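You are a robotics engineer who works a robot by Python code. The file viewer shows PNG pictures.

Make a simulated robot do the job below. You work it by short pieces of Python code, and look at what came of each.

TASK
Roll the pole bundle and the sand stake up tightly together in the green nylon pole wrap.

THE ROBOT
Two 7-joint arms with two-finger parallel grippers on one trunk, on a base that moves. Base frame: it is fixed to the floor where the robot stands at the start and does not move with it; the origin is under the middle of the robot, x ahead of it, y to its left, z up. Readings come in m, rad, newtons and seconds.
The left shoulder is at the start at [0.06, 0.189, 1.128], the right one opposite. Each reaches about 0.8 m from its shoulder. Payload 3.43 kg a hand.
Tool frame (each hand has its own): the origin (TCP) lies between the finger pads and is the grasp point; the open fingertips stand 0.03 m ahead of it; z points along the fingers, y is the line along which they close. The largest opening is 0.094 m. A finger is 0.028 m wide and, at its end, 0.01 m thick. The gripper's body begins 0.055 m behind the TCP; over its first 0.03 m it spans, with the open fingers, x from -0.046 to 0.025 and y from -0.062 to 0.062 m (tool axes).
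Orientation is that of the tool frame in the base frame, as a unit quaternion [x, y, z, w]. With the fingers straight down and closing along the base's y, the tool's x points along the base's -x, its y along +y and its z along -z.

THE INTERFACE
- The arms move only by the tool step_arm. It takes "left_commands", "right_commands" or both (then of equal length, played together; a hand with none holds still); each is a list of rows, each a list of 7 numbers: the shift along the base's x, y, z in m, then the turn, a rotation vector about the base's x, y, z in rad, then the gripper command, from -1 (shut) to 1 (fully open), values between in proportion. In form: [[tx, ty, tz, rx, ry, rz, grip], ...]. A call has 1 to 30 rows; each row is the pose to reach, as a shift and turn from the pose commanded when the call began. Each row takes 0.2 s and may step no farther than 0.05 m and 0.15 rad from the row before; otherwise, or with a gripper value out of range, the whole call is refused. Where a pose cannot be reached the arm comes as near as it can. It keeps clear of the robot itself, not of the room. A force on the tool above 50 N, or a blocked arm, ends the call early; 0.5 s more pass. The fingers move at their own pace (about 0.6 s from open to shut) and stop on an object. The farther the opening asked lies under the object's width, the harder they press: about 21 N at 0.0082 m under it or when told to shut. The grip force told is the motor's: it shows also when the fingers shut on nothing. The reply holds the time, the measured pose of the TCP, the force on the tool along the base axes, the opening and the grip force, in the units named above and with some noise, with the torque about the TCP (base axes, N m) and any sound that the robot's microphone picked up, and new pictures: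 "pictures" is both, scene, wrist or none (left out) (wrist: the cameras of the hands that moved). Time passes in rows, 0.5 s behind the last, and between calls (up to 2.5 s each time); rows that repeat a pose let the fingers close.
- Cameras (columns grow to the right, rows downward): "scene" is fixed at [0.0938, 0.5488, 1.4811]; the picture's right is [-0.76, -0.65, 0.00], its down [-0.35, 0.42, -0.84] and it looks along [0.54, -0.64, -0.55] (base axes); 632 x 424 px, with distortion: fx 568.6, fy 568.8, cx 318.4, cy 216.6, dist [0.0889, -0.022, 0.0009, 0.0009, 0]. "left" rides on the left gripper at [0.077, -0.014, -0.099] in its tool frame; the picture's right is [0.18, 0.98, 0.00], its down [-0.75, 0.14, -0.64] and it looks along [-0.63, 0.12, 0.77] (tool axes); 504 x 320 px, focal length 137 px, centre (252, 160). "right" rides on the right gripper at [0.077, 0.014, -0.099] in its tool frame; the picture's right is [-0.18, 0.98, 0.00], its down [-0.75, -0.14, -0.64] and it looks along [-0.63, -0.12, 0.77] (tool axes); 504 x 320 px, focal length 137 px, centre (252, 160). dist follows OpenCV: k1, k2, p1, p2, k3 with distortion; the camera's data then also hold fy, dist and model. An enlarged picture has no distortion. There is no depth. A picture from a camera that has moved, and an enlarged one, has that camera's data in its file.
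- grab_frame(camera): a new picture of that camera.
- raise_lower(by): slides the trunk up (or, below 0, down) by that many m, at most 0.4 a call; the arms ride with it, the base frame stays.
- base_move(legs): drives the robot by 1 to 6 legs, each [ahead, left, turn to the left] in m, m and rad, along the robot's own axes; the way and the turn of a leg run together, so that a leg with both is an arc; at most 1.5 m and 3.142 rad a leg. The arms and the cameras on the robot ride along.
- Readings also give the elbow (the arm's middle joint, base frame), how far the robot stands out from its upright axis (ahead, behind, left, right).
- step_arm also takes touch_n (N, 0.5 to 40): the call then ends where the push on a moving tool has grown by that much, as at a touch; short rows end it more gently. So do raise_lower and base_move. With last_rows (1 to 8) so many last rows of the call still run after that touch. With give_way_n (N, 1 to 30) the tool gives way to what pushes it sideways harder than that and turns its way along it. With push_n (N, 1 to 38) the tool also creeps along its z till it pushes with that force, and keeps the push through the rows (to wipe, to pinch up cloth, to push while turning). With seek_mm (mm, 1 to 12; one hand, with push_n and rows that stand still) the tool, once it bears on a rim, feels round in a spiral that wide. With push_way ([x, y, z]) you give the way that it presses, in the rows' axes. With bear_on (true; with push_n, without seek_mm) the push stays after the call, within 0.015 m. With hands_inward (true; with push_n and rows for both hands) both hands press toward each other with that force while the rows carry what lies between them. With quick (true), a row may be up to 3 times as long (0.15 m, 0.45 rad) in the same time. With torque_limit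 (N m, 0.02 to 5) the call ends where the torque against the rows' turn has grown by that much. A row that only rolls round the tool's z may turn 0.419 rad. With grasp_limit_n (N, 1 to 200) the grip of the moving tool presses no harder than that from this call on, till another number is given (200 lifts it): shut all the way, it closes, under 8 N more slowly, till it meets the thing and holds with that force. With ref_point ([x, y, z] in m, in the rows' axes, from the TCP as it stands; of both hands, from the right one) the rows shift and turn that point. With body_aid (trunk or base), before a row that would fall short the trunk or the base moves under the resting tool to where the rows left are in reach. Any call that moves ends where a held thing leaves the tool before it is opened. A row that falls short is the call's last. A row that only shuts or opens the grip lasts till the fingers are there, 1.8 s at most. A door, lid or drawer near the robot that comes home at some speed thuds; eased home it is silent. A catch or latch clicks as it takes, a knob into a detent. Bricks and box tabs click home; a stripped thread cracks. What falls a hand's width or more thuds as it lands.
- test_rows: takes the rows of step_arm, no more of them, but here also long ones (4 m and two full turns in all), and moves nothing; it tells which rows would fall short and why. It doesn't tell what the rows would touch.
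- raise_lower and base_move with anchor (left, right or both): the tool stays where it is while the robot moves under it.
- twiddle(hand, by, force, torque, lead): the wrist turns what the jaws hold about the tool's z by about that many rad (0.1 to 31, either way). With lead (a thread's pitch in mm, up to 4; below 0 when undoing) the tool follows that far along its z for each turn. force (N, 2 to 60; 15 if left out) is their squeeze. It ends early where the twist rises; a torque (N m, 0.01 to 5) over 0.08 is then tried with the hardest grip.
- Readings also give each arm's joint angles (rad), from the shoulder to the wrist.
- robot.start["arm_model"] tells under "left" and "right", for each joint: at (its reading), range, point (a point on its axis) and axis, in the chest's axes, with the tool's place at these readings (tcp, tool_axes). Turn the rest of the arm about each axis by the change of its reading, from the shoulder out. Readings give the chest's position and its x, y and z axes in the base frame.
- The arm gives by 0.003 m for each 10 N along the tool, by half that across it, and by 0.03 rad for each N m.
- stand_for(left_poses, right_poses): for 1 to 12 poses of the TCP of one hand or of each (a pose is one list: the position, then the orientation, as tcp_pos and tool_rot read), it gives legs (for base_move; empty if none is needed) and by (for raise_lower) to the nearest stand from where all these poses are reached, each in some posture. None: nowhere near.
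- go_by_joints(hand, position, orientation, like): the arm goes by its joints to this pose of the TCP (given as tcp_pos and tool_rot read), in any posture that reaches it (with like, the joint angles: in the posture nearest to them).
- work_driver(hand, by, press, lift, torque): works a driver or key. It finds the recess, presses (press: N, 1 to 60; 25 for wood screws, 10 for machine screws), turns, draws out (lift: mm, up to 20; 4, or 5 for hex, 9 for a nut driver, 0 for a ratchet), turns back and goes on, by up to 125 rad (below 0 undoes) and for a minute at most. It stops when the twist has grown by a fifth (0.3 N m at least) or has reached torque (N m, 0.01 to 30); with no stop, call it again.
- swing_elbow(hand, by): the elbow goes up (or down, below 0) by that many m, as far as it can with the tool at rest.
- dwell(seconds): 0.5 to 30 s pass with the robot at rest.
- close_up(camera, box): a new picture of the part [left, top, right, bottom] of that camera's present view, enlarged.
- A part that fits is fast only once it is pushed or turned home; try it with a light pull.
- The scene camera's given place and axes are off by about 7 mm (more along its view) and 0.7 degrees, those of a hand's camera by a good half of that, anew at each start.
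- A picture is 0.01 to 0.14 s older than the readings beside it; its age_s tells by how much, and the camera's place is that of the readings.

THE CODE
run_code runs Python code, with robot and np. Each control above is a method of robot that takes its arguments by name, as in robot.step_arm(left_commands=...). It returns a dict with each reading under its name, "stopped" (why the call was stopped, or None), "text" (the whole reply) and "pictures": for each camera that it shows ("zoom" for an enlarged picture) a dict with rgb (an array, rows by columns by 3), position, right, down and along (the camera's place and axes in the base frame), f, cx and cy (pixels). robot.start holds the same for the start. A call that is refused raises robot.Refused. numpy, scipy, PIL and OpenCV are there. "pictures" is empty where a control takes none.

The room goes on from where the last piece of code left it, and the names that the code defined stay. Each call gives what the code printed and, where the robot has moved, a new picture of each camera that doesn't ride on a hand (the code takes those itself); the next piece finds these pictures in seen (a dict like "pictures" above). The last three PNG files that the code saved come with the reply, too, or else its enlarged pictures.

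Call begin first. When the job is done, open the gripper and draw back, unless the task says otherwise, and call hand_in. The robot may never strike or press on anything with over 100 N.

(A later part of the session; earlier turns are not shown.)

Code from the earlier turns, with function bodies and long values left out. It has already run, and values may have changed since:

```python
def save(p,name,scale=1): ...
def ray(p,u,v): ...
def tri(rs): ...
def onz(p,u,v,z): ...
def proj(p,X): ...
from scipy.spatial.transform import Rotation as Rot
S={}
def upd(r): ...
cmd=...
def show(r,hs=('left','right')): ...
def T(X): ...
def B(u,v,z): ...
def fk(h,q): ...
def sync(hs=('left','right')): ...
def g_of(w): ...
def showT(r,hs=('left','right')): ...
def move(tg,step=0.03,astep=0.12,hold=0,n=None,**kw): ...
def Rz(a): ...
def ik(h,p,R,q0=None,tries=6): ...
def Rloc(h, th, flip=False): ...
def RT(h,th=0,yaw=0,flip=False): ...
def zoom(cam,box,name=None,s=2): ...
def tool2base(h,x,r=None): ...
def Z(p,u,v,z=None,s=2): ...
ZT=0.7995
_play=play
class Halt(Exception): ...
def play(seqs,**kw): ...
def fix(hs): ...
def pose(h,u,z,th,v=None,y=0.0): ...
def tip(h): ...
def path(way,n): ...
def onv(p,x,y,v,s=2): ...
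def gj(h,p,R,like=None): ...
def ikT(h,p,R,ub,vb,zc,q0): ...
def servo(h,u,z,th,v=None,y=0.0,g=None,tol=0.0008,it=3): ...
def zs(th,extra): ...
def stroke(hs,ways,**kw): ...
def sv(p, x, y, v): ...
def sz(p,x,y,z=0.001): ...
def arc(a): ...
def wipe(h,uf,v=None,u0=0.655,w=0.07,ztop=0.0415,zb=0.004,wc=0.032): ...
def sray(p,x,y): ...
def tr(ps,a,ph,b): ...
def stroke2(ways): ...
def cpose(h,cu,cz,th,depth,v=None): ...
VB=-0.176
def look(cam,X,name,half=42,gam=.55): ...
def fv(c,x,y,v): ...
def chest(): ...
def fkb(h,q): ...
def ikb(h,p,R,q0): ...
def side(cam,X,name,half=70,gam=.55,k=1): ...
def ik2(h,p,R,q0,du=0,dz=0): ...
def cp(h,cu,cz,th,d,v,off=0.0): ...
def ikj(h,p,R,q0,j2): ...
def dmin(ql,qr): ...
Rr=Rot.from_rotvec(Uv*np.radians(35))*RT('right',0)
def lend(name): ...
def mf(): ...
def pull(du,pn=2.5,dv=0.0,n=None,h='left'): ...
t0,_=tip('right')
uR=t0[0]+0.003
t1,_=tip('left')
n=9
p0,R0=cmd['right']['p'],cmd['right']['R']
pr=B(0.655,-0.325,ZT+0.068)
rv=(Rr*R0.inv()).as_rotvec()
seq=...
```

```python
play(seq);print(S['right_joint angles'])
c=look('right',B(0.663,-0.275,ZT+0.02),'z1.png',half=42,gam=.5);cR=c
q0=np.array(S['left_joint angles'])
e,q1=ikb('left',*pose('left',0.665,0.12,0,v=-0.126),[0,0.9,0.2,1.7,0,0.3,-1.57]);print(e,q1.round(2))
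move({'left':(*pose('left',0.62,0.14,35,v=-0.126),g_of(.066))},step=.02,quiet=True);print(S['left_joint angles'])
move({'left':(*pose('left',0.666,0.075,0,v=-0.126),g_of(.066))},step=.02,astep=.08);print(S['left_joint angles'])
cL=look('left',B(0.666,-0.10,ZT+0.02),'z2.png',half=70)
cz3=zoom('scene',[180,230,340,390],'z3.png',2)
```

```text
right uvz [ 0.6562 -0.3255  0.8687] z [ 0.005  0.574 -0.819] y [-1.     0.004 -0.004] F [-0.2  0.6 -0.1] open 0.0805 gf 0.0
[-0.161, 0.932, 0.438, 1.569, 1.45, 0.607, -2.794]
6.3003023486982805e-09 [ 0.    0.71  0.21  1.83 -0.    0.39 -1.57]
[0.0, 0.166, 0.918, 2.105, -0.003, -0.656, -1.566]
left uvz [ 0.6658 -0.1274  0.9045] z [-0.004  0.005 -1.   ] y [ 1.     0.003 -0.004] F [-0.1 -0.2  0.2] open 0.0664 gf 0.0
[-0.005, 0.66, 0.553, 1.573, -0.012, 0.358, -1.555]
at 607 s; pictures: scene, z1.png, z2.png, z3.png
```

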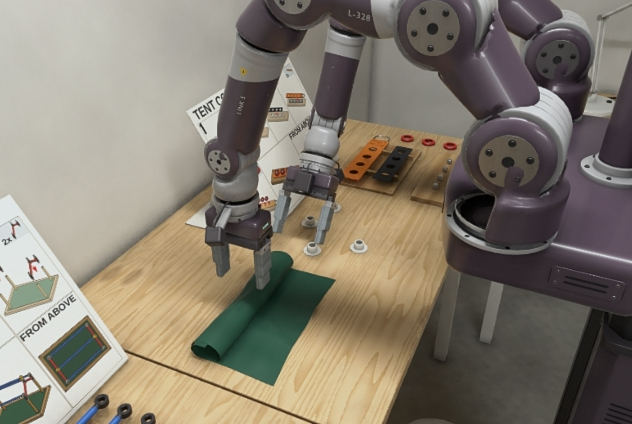

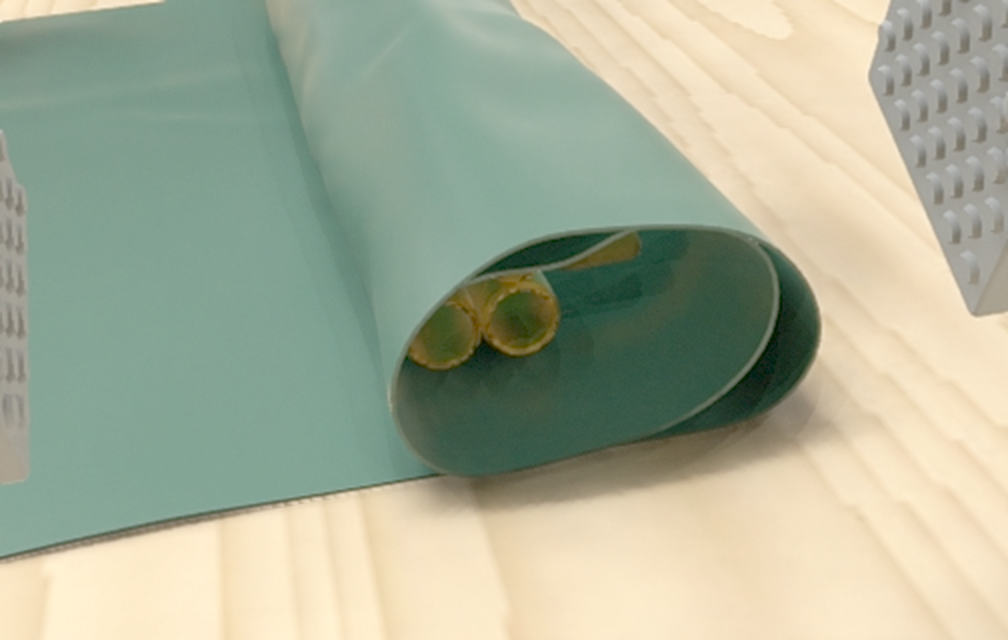

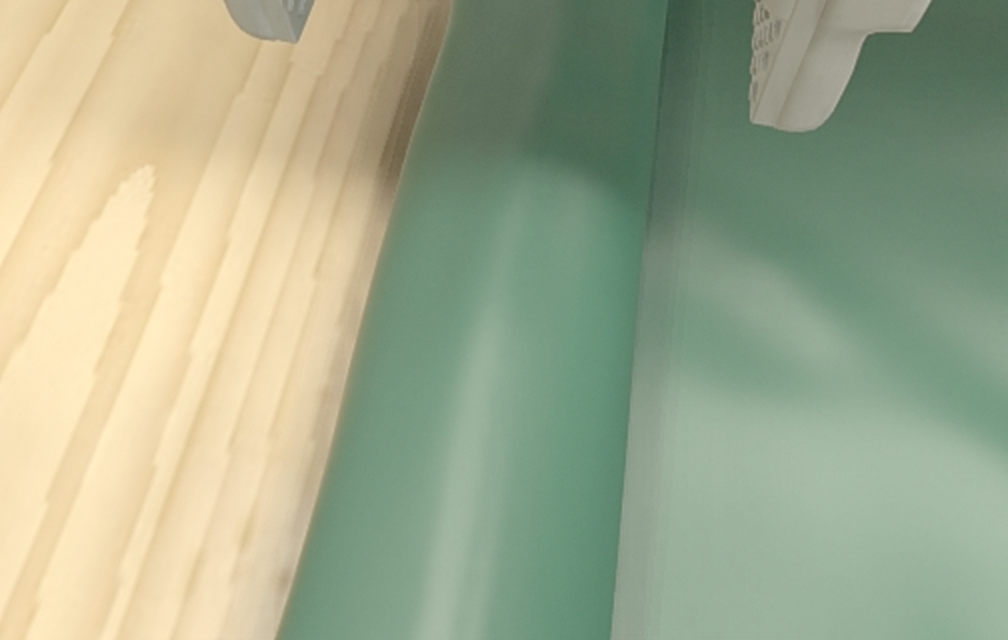

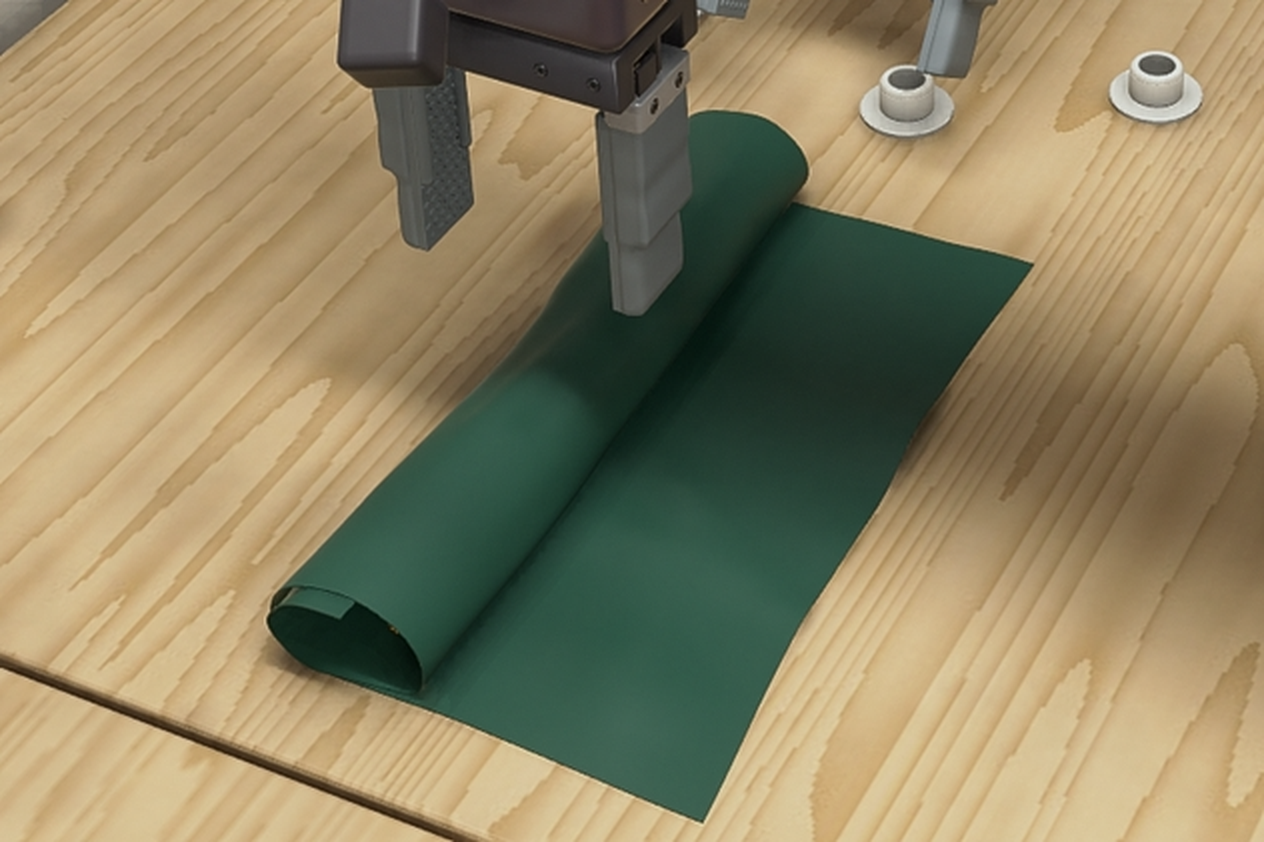

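```python
VA=-0.1265
move({'left':(*pose('left',0.667,0.022,0,v=VA),g_of(.060))},step=.008,hold=1,quiet=True)
servo('left',0.667,0.021,0,v=VA,g=g_of(.060));print(tip('left'))
play({'left':[(*pose('left',0.6665,0.021,0,v=VA),g_of(w)) for w in (.055,.050,.046,.046)]},quiet=True)
move({'left':(*pose('left',0.6665,0.0032,0,v=VA),g_of(.046))},step=.003,hold=1);print(tip('left'));mf()
move({'left':(None,None,-1)},hold=5,grasp_limit_n=12);mf();print(tip('left'))
c=look('right',B(0.663,-0.275,ZT+0.02),'z1.png',half=42,gam=.5)
# right hand back upright
n=9;p0,R0=cmd['right']['p'],cmd['right']['R'];pr,Rv=pose('right',0.60,0.06,0,v=-0.245);rv=(Rv*R0.inv()).as_rotvec()
seq={'right':[(p0+(pr-p0)*(i+1)/n+np.array([0,0,0.02*np.sin(np.pi*(i+1)/n)]),Rot.from_rotvec(rv*(i+1)/n)*R0,-1) for i in range(n)]}
_play(seq,test=True)
e,q=ikb('right',*pose('right',0.60,0.003,0,v=-0.245),[-.7,1.2,0,1.6,0,.4,-.9]);print(q.round(2),dmin(np.array(S['left_joint angles']),q))
lend('z2.png')
```

```text
(array([ 0.667 , -0.1262,  0.0203]), -0.3)
left uvz [ 0.6677 -0.1267  0.8348] z [-0.001  0.002 -1.   ] y [ 1.     0.003 -0.001] F [1.8 0.5 4.1] open 0.046 gf 1.2
(array([ 0.6677, -0.1266,  0.0053]), -0.1)
FL [1.2  0.18 4.34] FR [-0.18  0.17  0.3 ] open 0.046 0.0805 gf 0.7 0.1
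left uvz [ 0.6675 -0.1261  0.8352] z [ 0.007  0.    -1.   ] y [ 1.    -0.001  0.007] F [-0.  -0.1  6.4] open 0.0399 gf 10.3
FL [ 0.69 -0.65  5.23] FR [ 0.06 -0.06  0.11] open 0.0399 0.0805 gf 10.6 0.1
(array([ 0.6677, -0.126 ,  0.0057]), 0.4)
every row is in reach
[-0.68  1.16  0.06  1.65 -0.    0.27 -0.88] 0.13463642395989164
at 616 s; pictures: scene, z1.png, z2.png
```

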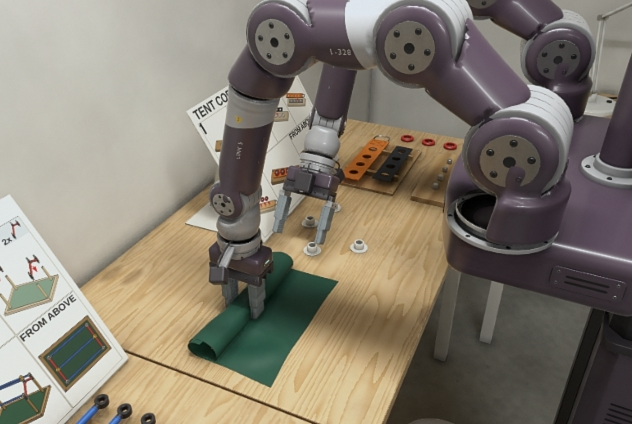

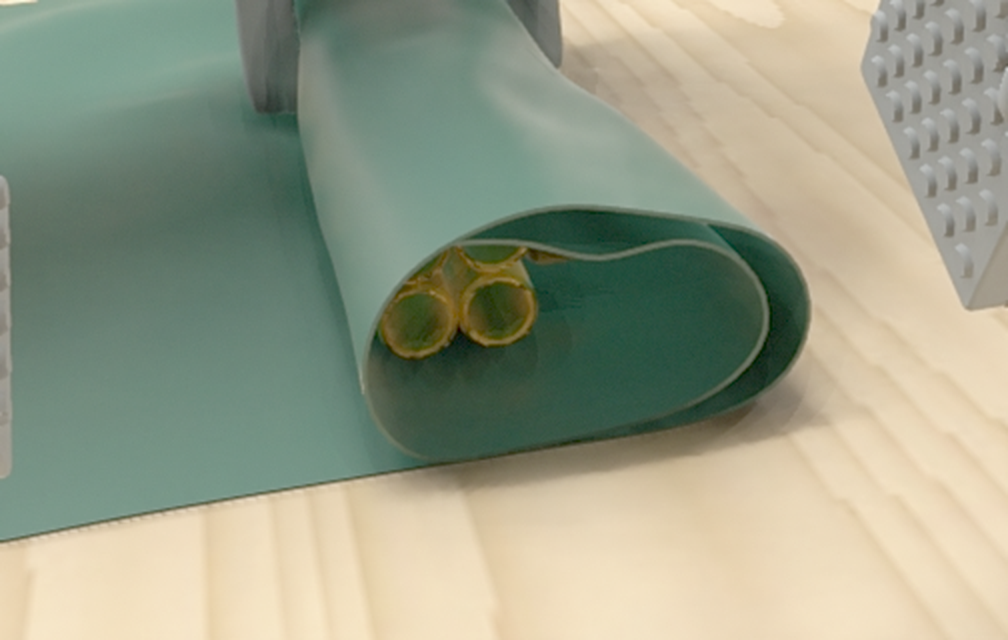

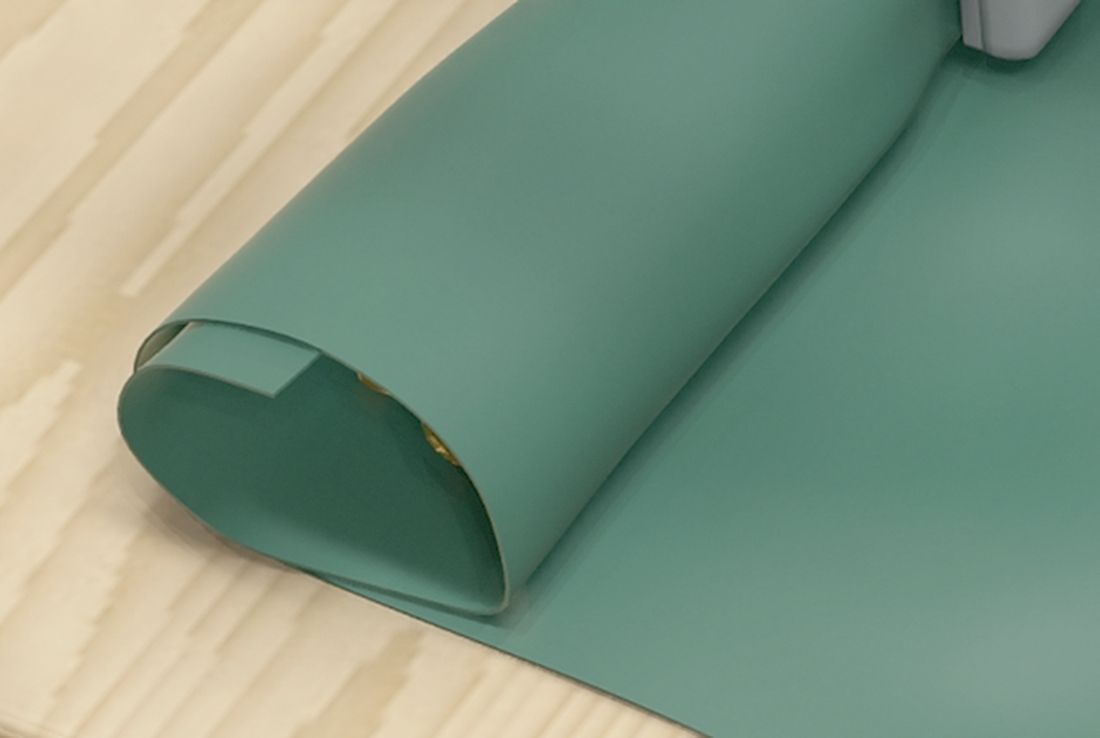

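```python
fix(['left']);t0,_=tip('left')
move({'left':(*pose('left',t0[0],0.008,0,v=t0[1]),-1)},step=.001,hold=1);mf();print(tip('left'))
play(seq);print(S['right_joint angles'],dmin(np.array(S['left_joint angles']),np.array(S['right_joint angles'])))
move({'right':(*pose('right',0.603,0.012,0,v=-0.248),-1)},step=.01,quiet=True)
move({'right':(*pose('right',0.603,-0.002,0,v=-0.248),-1)},step=.002,touch_n=2);print(tip('right'))
c=look('right',B(0.655,-0.265,ZT+0.02),'z1.png',half=70,gam=.5)
pull(-0.010,h='right');mf()
c=look('right',B(0.655,-0.265,ZT+0.02),'z2.png',half=70,gam=.5)
cz3=zoom('scene',[180,230,340,390],'z3.png',2)
```

```text
left uvz [ 0.6664 -0.1264  0.8358] z [-0.002  0.003 -1.   ] y [ 1.     0.    -0.002] F [0.5 0.4 1.3] open 0.0399 gf 12.1
FL [0.3  0.27 1.22] FR [-0.12  0.06  0.14] open 0.0399 0.0805 gf 12.3 0.0
(array([ 0.6664, -0.1264,  0.0064]), -0.1)
right uvz [ 0.6015 -0.246   0.891 ] z [ 0.001 -0.002 -1.   ] y [-1.     0.004 -0.001] F [-0.3 -0.7 -0.1] open 0.0327 gf 0.0
[-0.679, 1.054, -0.068, 1.826, -0.01, 0.328, -0.876] 0.1301858843872529
STOPPED stopped in row 8 (right hand): the force on the tool changed by as much as was asked; the commanded pose now lies on the row's line, as far along as the tool got
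right uvz [ 0.6033 -0.2485  0.8311] z [-0.    -0.003 -1.   ] y [-1.     0.002  0.   ] F [-0.1 -0.2 -1.1] open 0.0 gf 15.6
(array([ 0.6033, -0.2486,  0.0016]), -0.0)
None (array([ 0.5945, -0.2491,  0.002 ]), -0.0) FL [-0.4 -0.3  0. ] FR [1.5 0.7 3.9]
FL [-0.01 -0.66  0.47] FR [0.89 0.46 2.47] open 0.0396 0.0 gf 11.9 15.5
at 627 s; pictures: scene, z1.png, z2.png, z3.png
```

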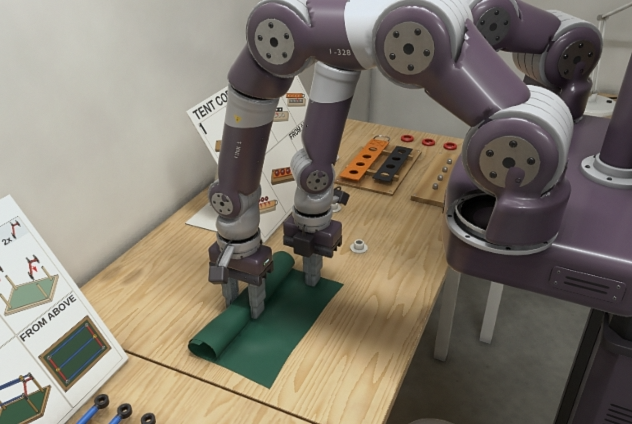

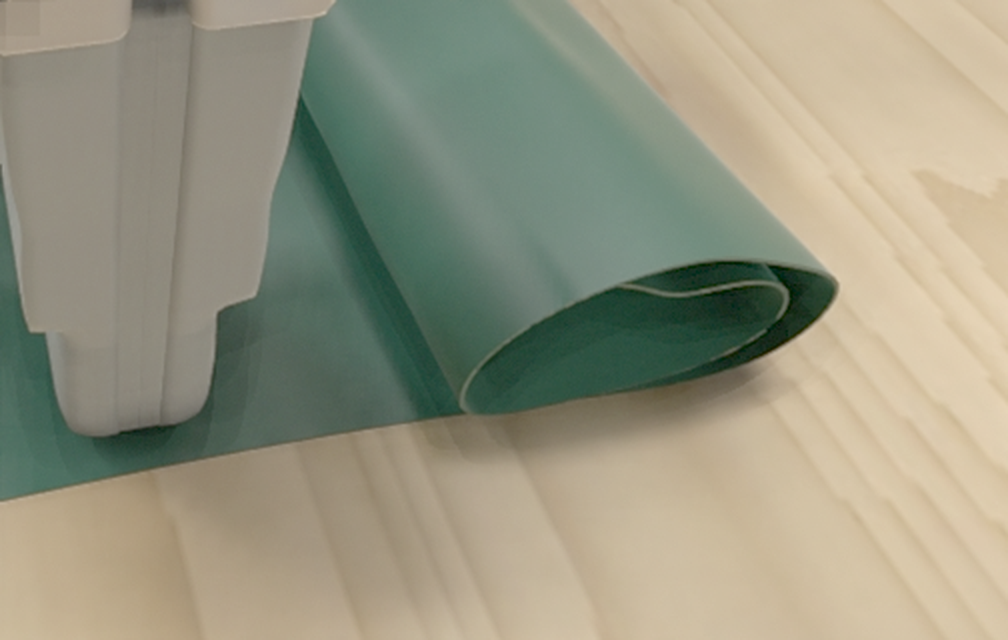

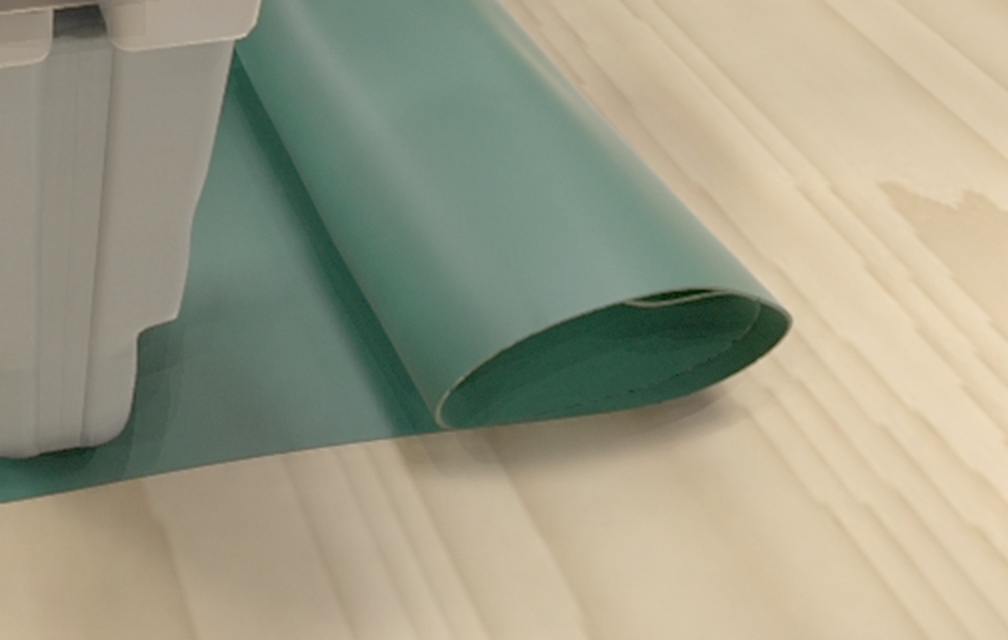

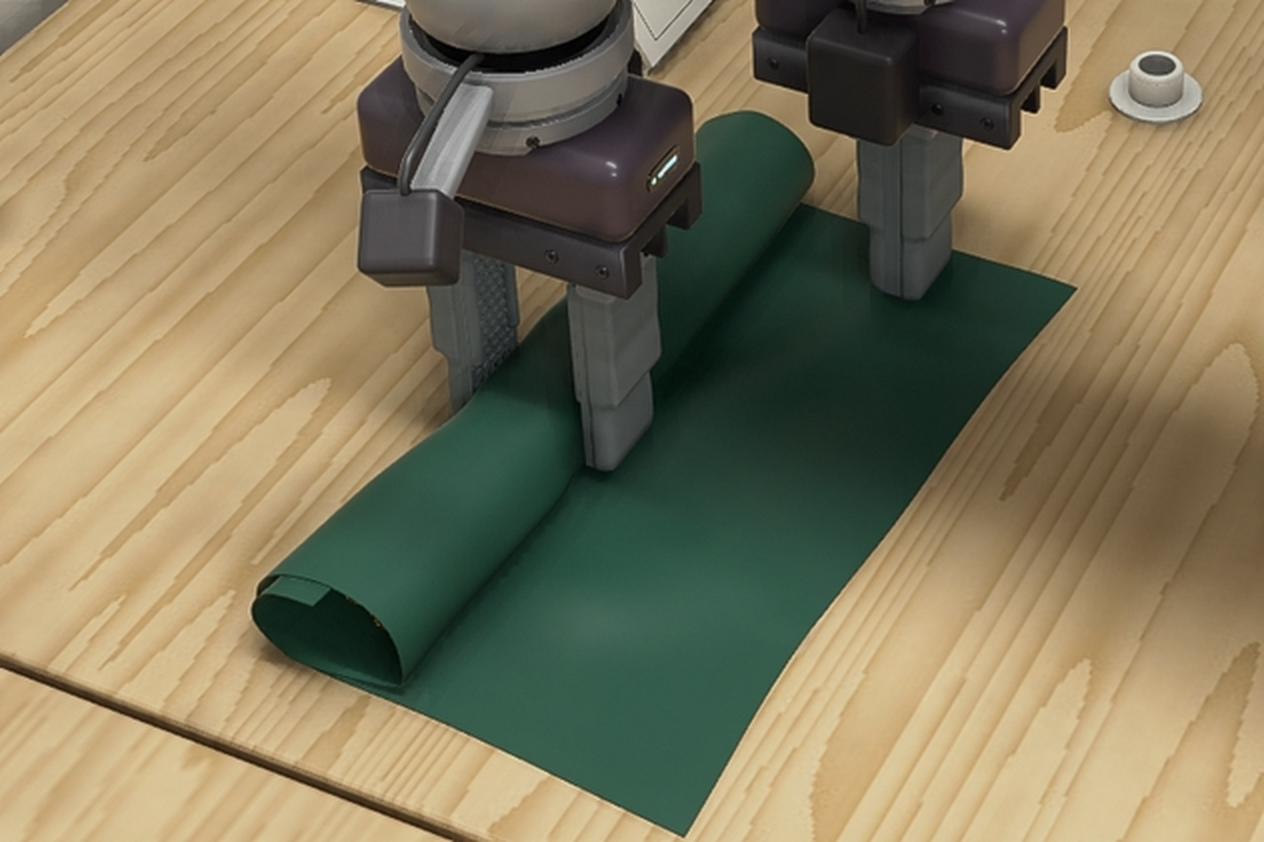

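```python
pull(-0.007,dv=-0.002,h='right');mf()
c=look('right',B(0.655,-0.265,ZT+0.02),'z2.png',half=70,gam=.5)
lend('z1.png')
cz3=zoom('scene',[180,240,340,400],'z3.png',2)
```

```text
None (array([ 0.5874, -0.2505,  0.0021]), -0.0) FL [-0.9 -1.   0.4] FR [1.  1.1 1.5]
FL [-0.31 -0.92  0.57] FR [1.55 1.   2.56] open 0.0396 0.0 gf 11.8 15.7
at 629 s; pictures: scene, z2.png, z1.png, z3.png
```

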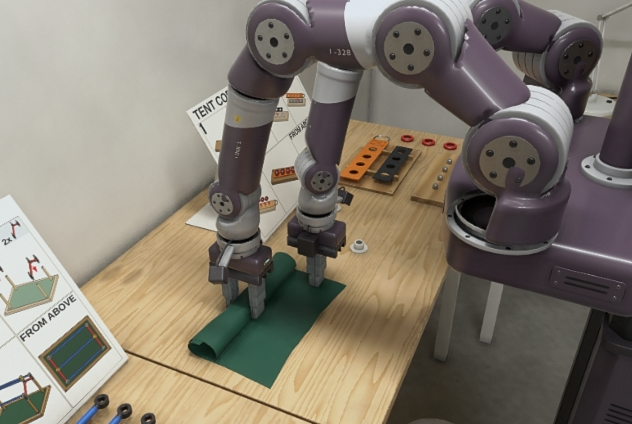

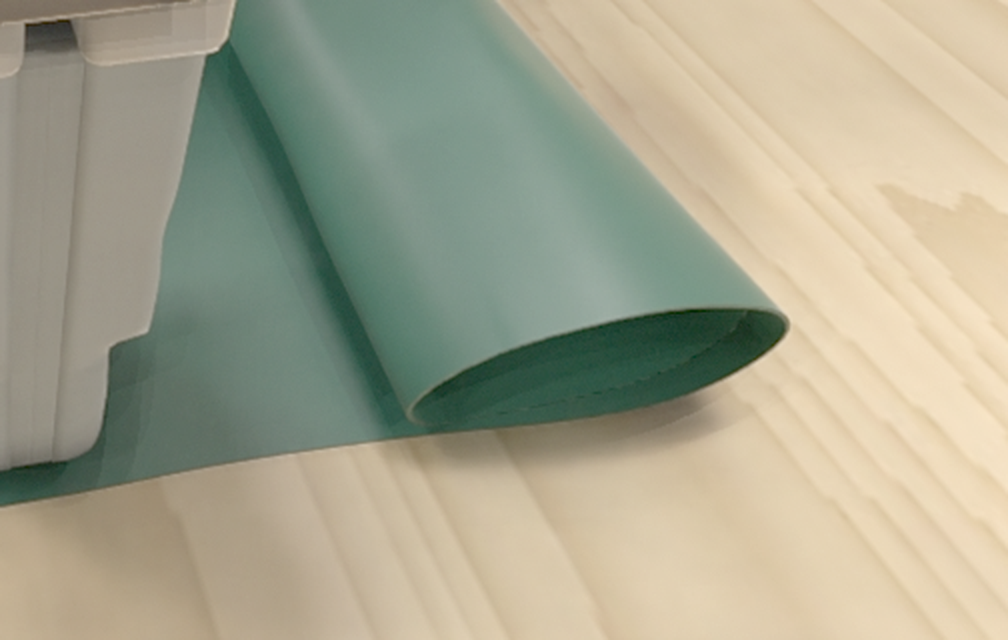

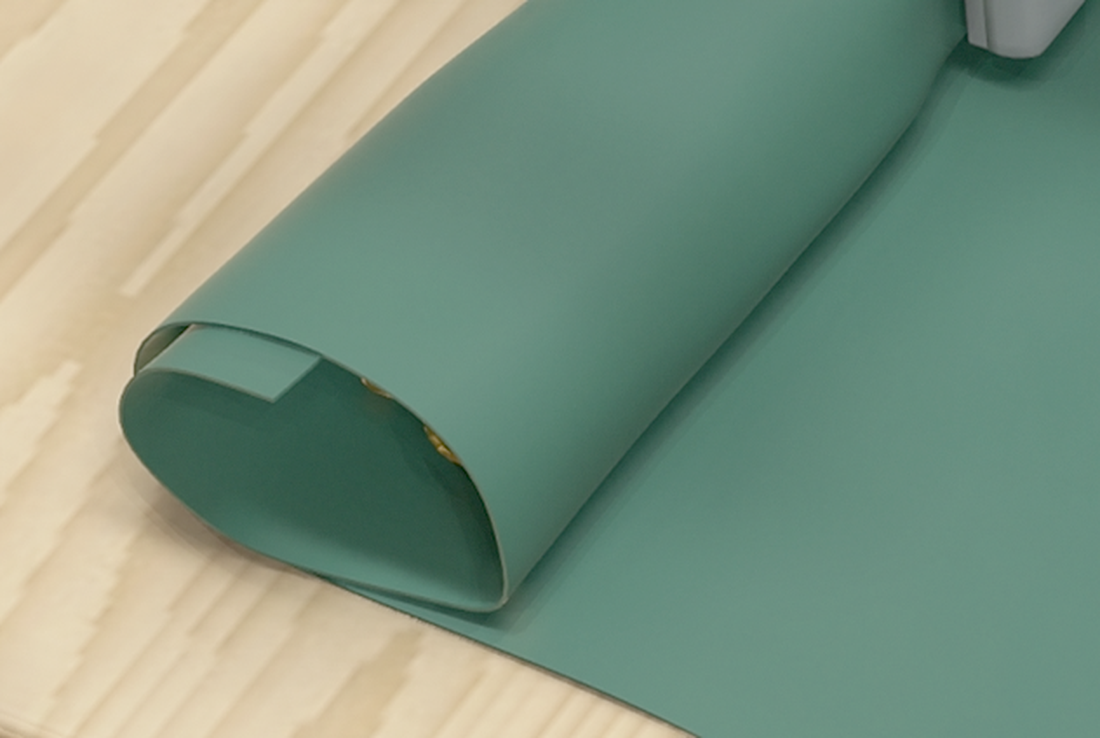

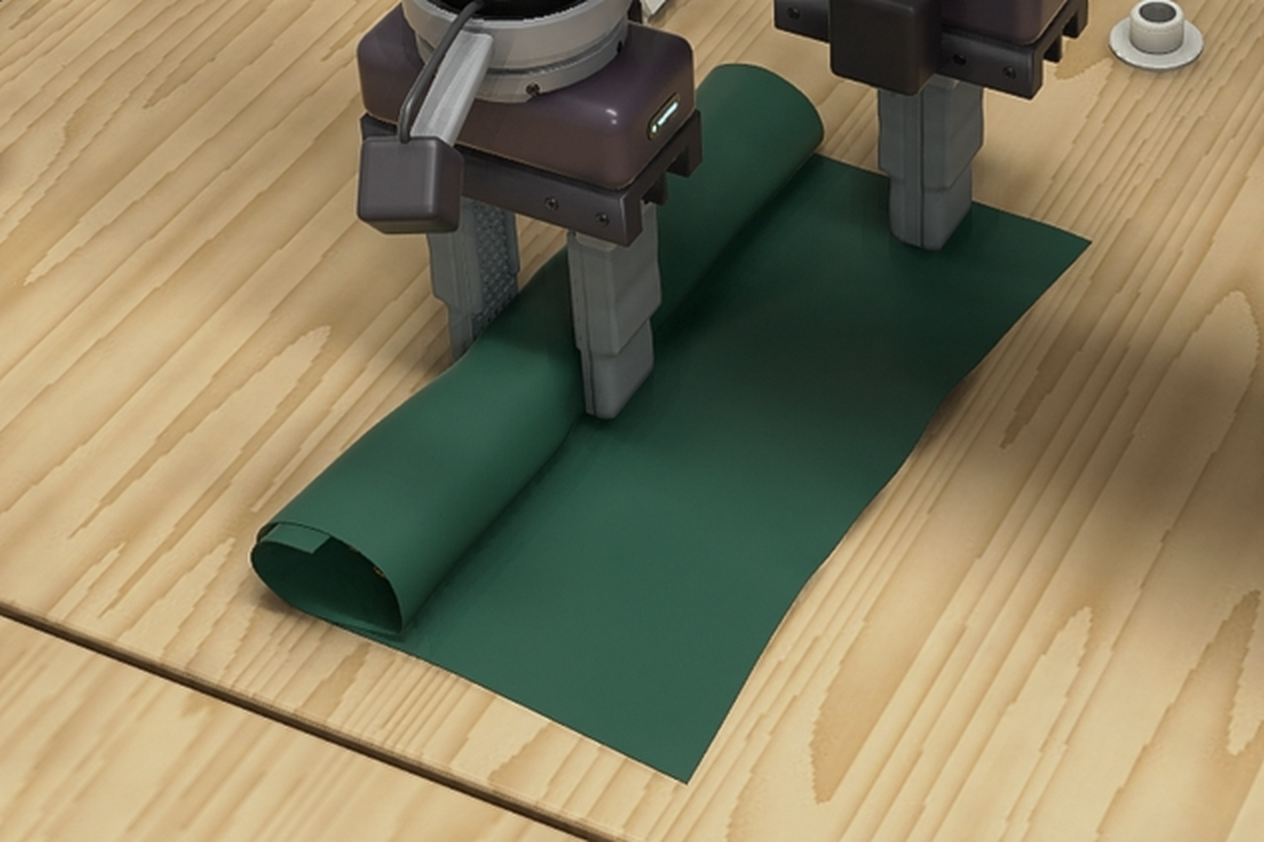

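```python
sync(['right']);t1,_=tip('right')
move({'right':(*pose('right',t1[0],0.015,0,v=t1[1]),-1)},step=.004,quiet=True)
move({'right':(*pose('right',0.60,0.07,0,v=-0.27),-1)},step=.015,quiet=True)
fix(['left']);t0,_=tip('left');uL=t0[0]
play({'left':[(*pose('left',uL,0.0064,0,v=VA),g_of(w)) for w in (.045,.050,.054,.054)]},quiet=True)
move({'left':(*pose('left',uL,0.0,0,v=VA),g_of(.054))},step=.001,touch_n=2);print(tip('left'))
fix(['left']);t0,_=tip('left');print(t0)
zt=max(t0[2],0.0022)+0.0005
play({'left':[(*pose('left',uL,zt,0,v=VA),g_of(w)) for w in (.054,.050,.046,.042)]},quiet=True)
move({'left':(None,None,-1)},hold=4,grasp_limit_n=16);mf();print(tip('left'))
lend('z1.png')
cz3=zoom('scene',[180,240,340,400],'z3.png',2)
```

```text
left uvz [ 0.666  -0.1265  0.8312] z [-0.004 -0.005 -1.   ] y [ 1.     0.    -0.004] F [-1.3  0.2  0.1] open 0.0537 gf 0.1
(array([ 0.6659, -0.1266,  0.0017]), -0.2)
[ 0.6659 -0.1266  0.0018]
left uvz [ 0.6657 -0.1275  0.8309] z [ 0.005  0.004 -1.   ] y [ 1.    -0.002  0.005] F [-0.3  0.8 -0.5] open 0.0393 gf 14.6
FL [-0.25 -0.28  0.15] FR [-0.66  0.15 -0.08] open 0.0393 0.0 gf 14.7 16.0
(array([ 0.6659, -0.1274,  0.0014]), 0.3)
at 639 s; pictures: scene, z1.png, z3.png
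```

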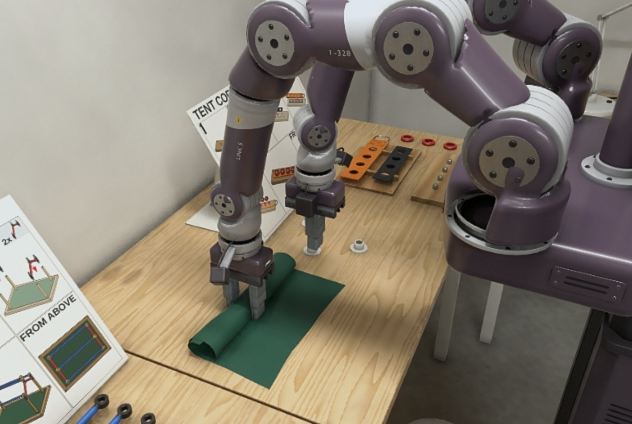

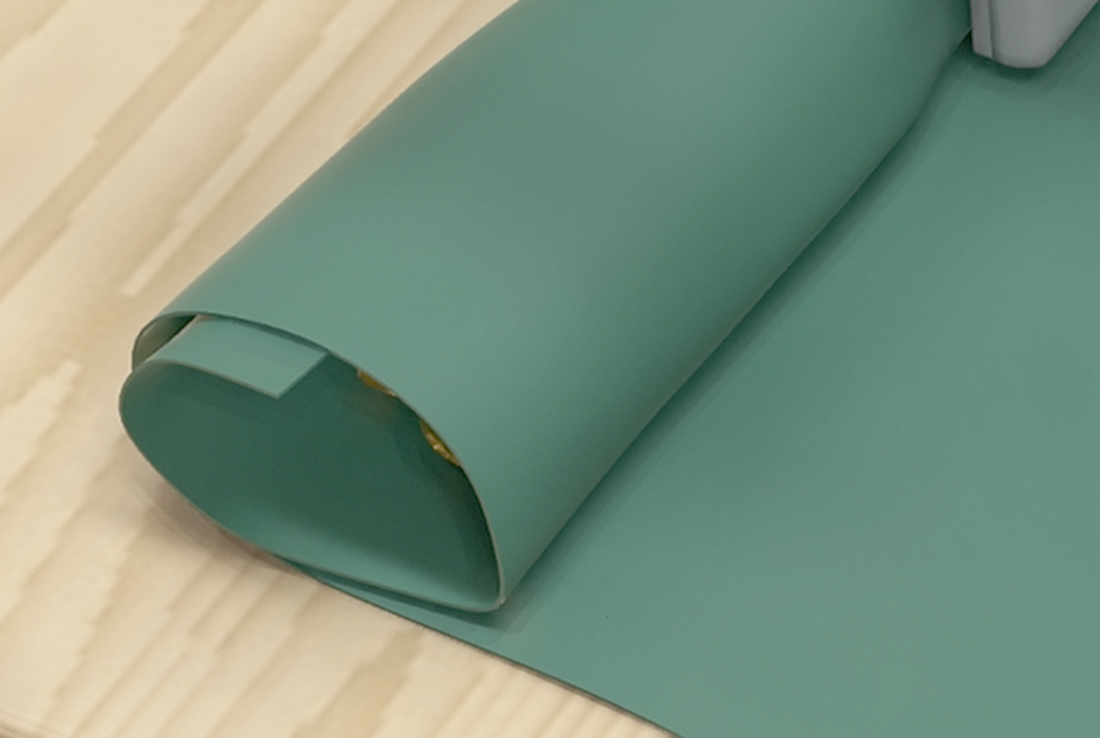

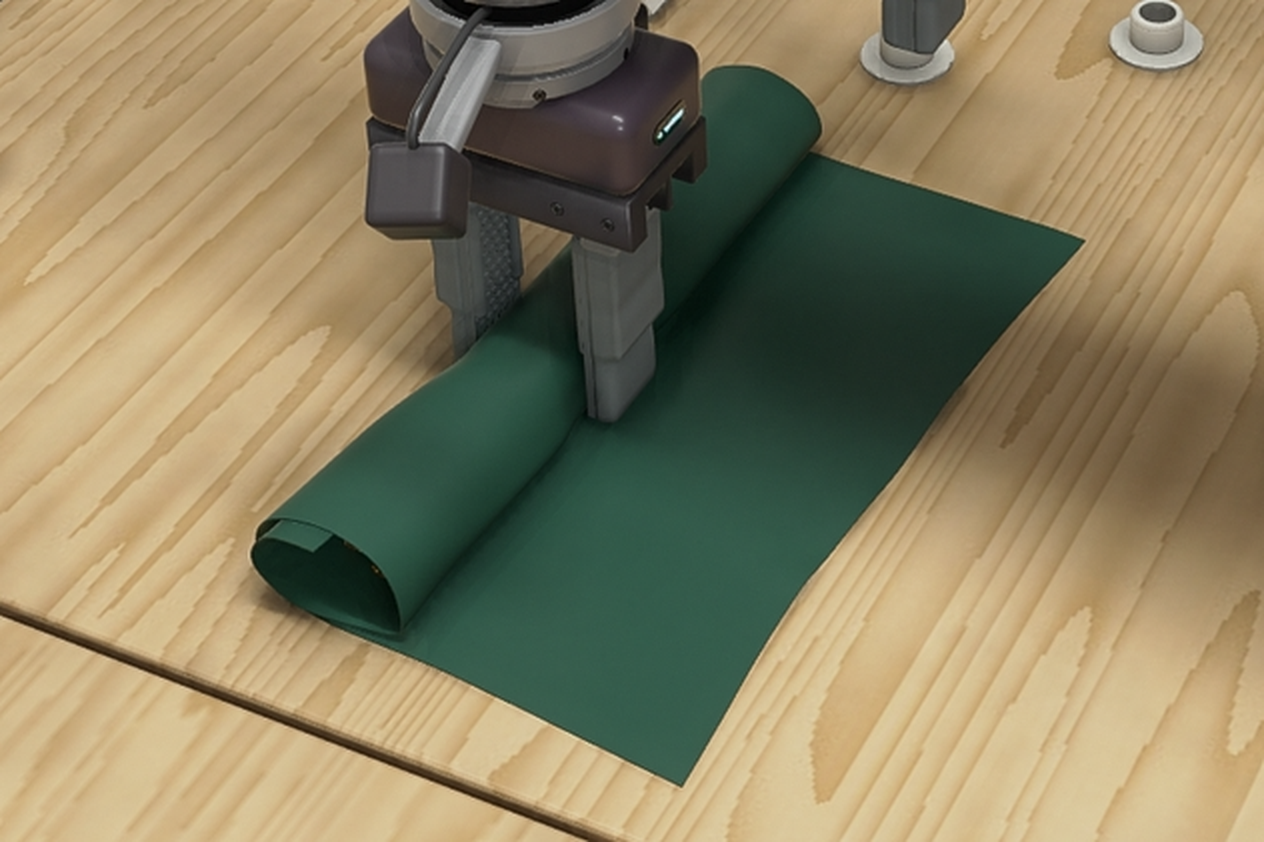

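```python
n=8;p0,R0=cmd['right']['p'],cmd['right']['R'];pr=B(0.645,-0.325,ZT+0.078);rv=(Rr*R0.inv()).as_rotvec()
seq={'right':[(p0+(pr-p0)*(i+1)/n+np.array([0,0,0.01*np.sin(np.pi*(i+1)/n)]),Rot.from_rotvec(rv*(i+1)/n)*R0,g_of(0.085)) for i in range(n)]}
_play(seq,test=True);play(seq);print(S['right_joint angles'])
fix(['left']);t0,th0=tip('left');DL=0.0137;cu,cz=t0[0],t0[2]+DL
way=path([[cu,cz,0],[cu,0.023,3],[cu-0.003,0.030,22],[cu-0.007,0.037,44],[cu-0.011,0.042,80]],[3,5,6,9])
seqL={'left':[(*cpose('left',w[0],w[1],w[2],DL,-0.1262),-1) for w in way]}
_play(seqL,test=True)
play({'left':seqL['left'][:14]});print(tip('left'))
c=look('right',B(0.66,-0.275,ZT+0.035),'z1.png',half=42,gam=.5)
lend('z2.png')
```

```text
every row is in reach
right uvz [ 0.6455 -0.3256  0.8775] z [ 0.001  0.574 -0.819] y [-1.    -0.002 -0.003] F [-0.3 -0.2 -0.8] open 0.0852 gf 0.0
[-0.164, 0.831, 0.562, 1.545, 1.447, 0.609, -2.793]
every row is in reach
left uvz [ 0.6491 -0.1276  0.8492] z [ 0.695 -0.    -0.719] y [0.719 0.001 0.695] F [ 0.  -0.2 -2.2] open 0.0397 gf 15.6
(array([ 0.6699, -0.1276,  0.0281]), 44.0)
at 645 s; pictures: scene, z1.png, z2.png
```

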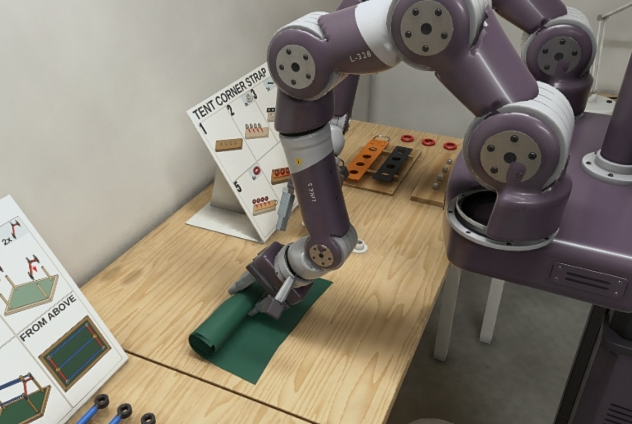

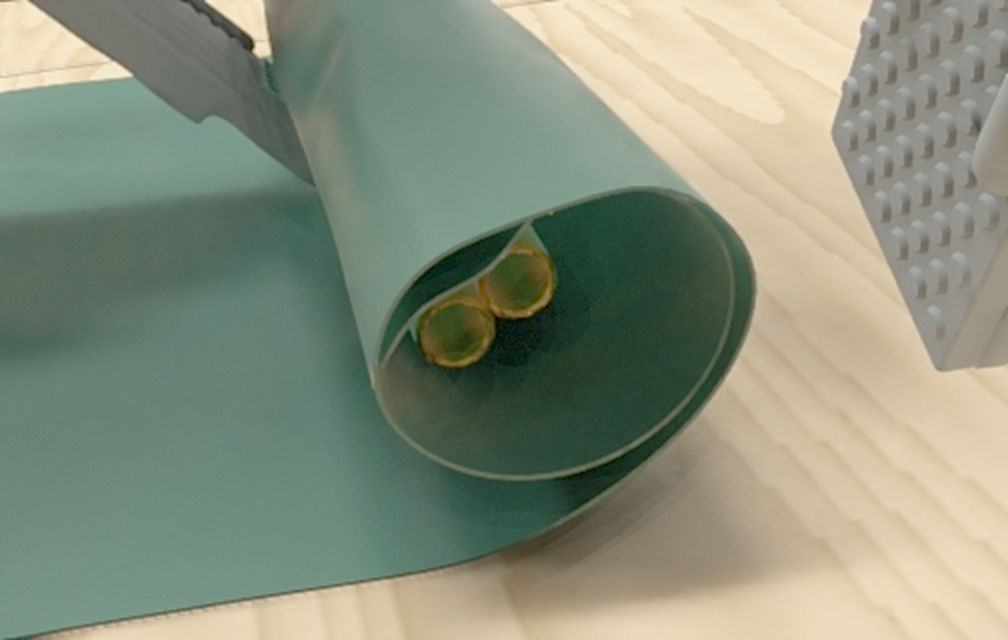

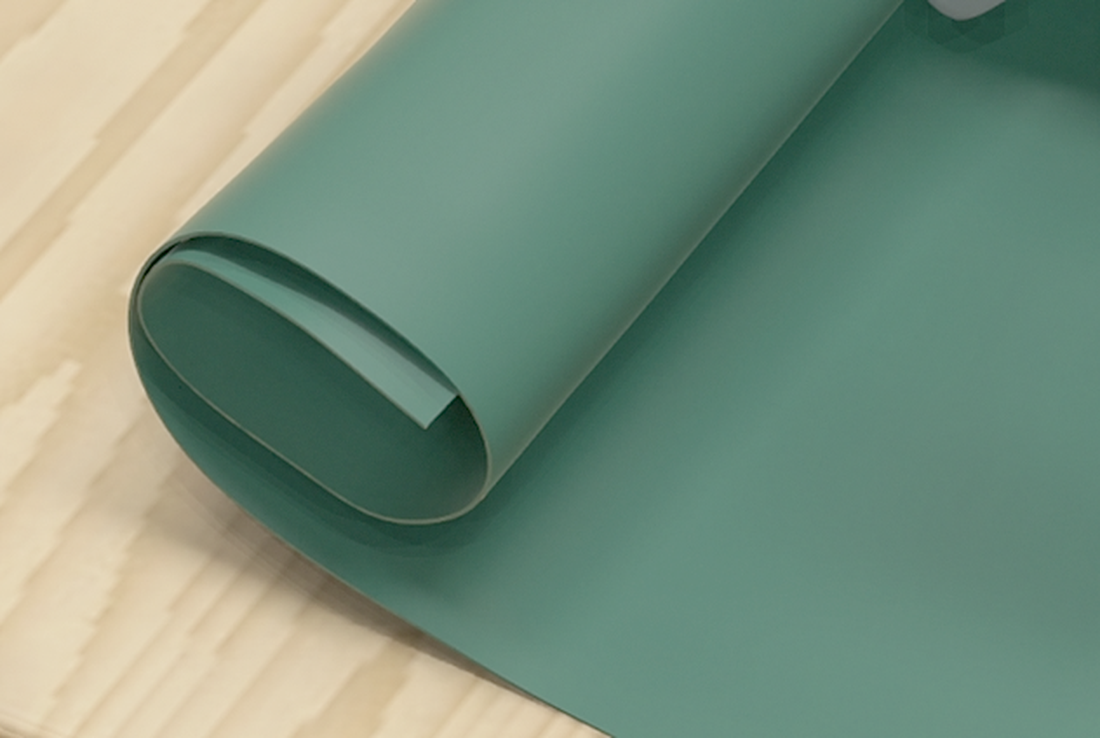

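```python
play({'left':seqL['left'][14:]},touch_n=4);print(tip('left'),S['left_joint angles'])
cR=look('right',B(0.66,-0.275,ZT+0.04),'z1.png',half=42,gam=.5)
lend('z2.png')
cz3=zoom('scene',[180,230,340,390],'z3.png',2)
```

```text
left uvz [ 0.64   -0.1249  0.8459] z [ 0.984 -0.001 -0.176] y [0.176 0.004 0.984] F [ 0.5  0.7 -1.4] open 0.0384 gf 14.5
(array([ 0.6695, -0.1249,  0.0411]), 79.9) [0.007, 1.108, 1.227, 1.215, -0.01, -1.803, -1.571]
at 647 s; pictures: scene, z1.png, z2.png, z3.png
```

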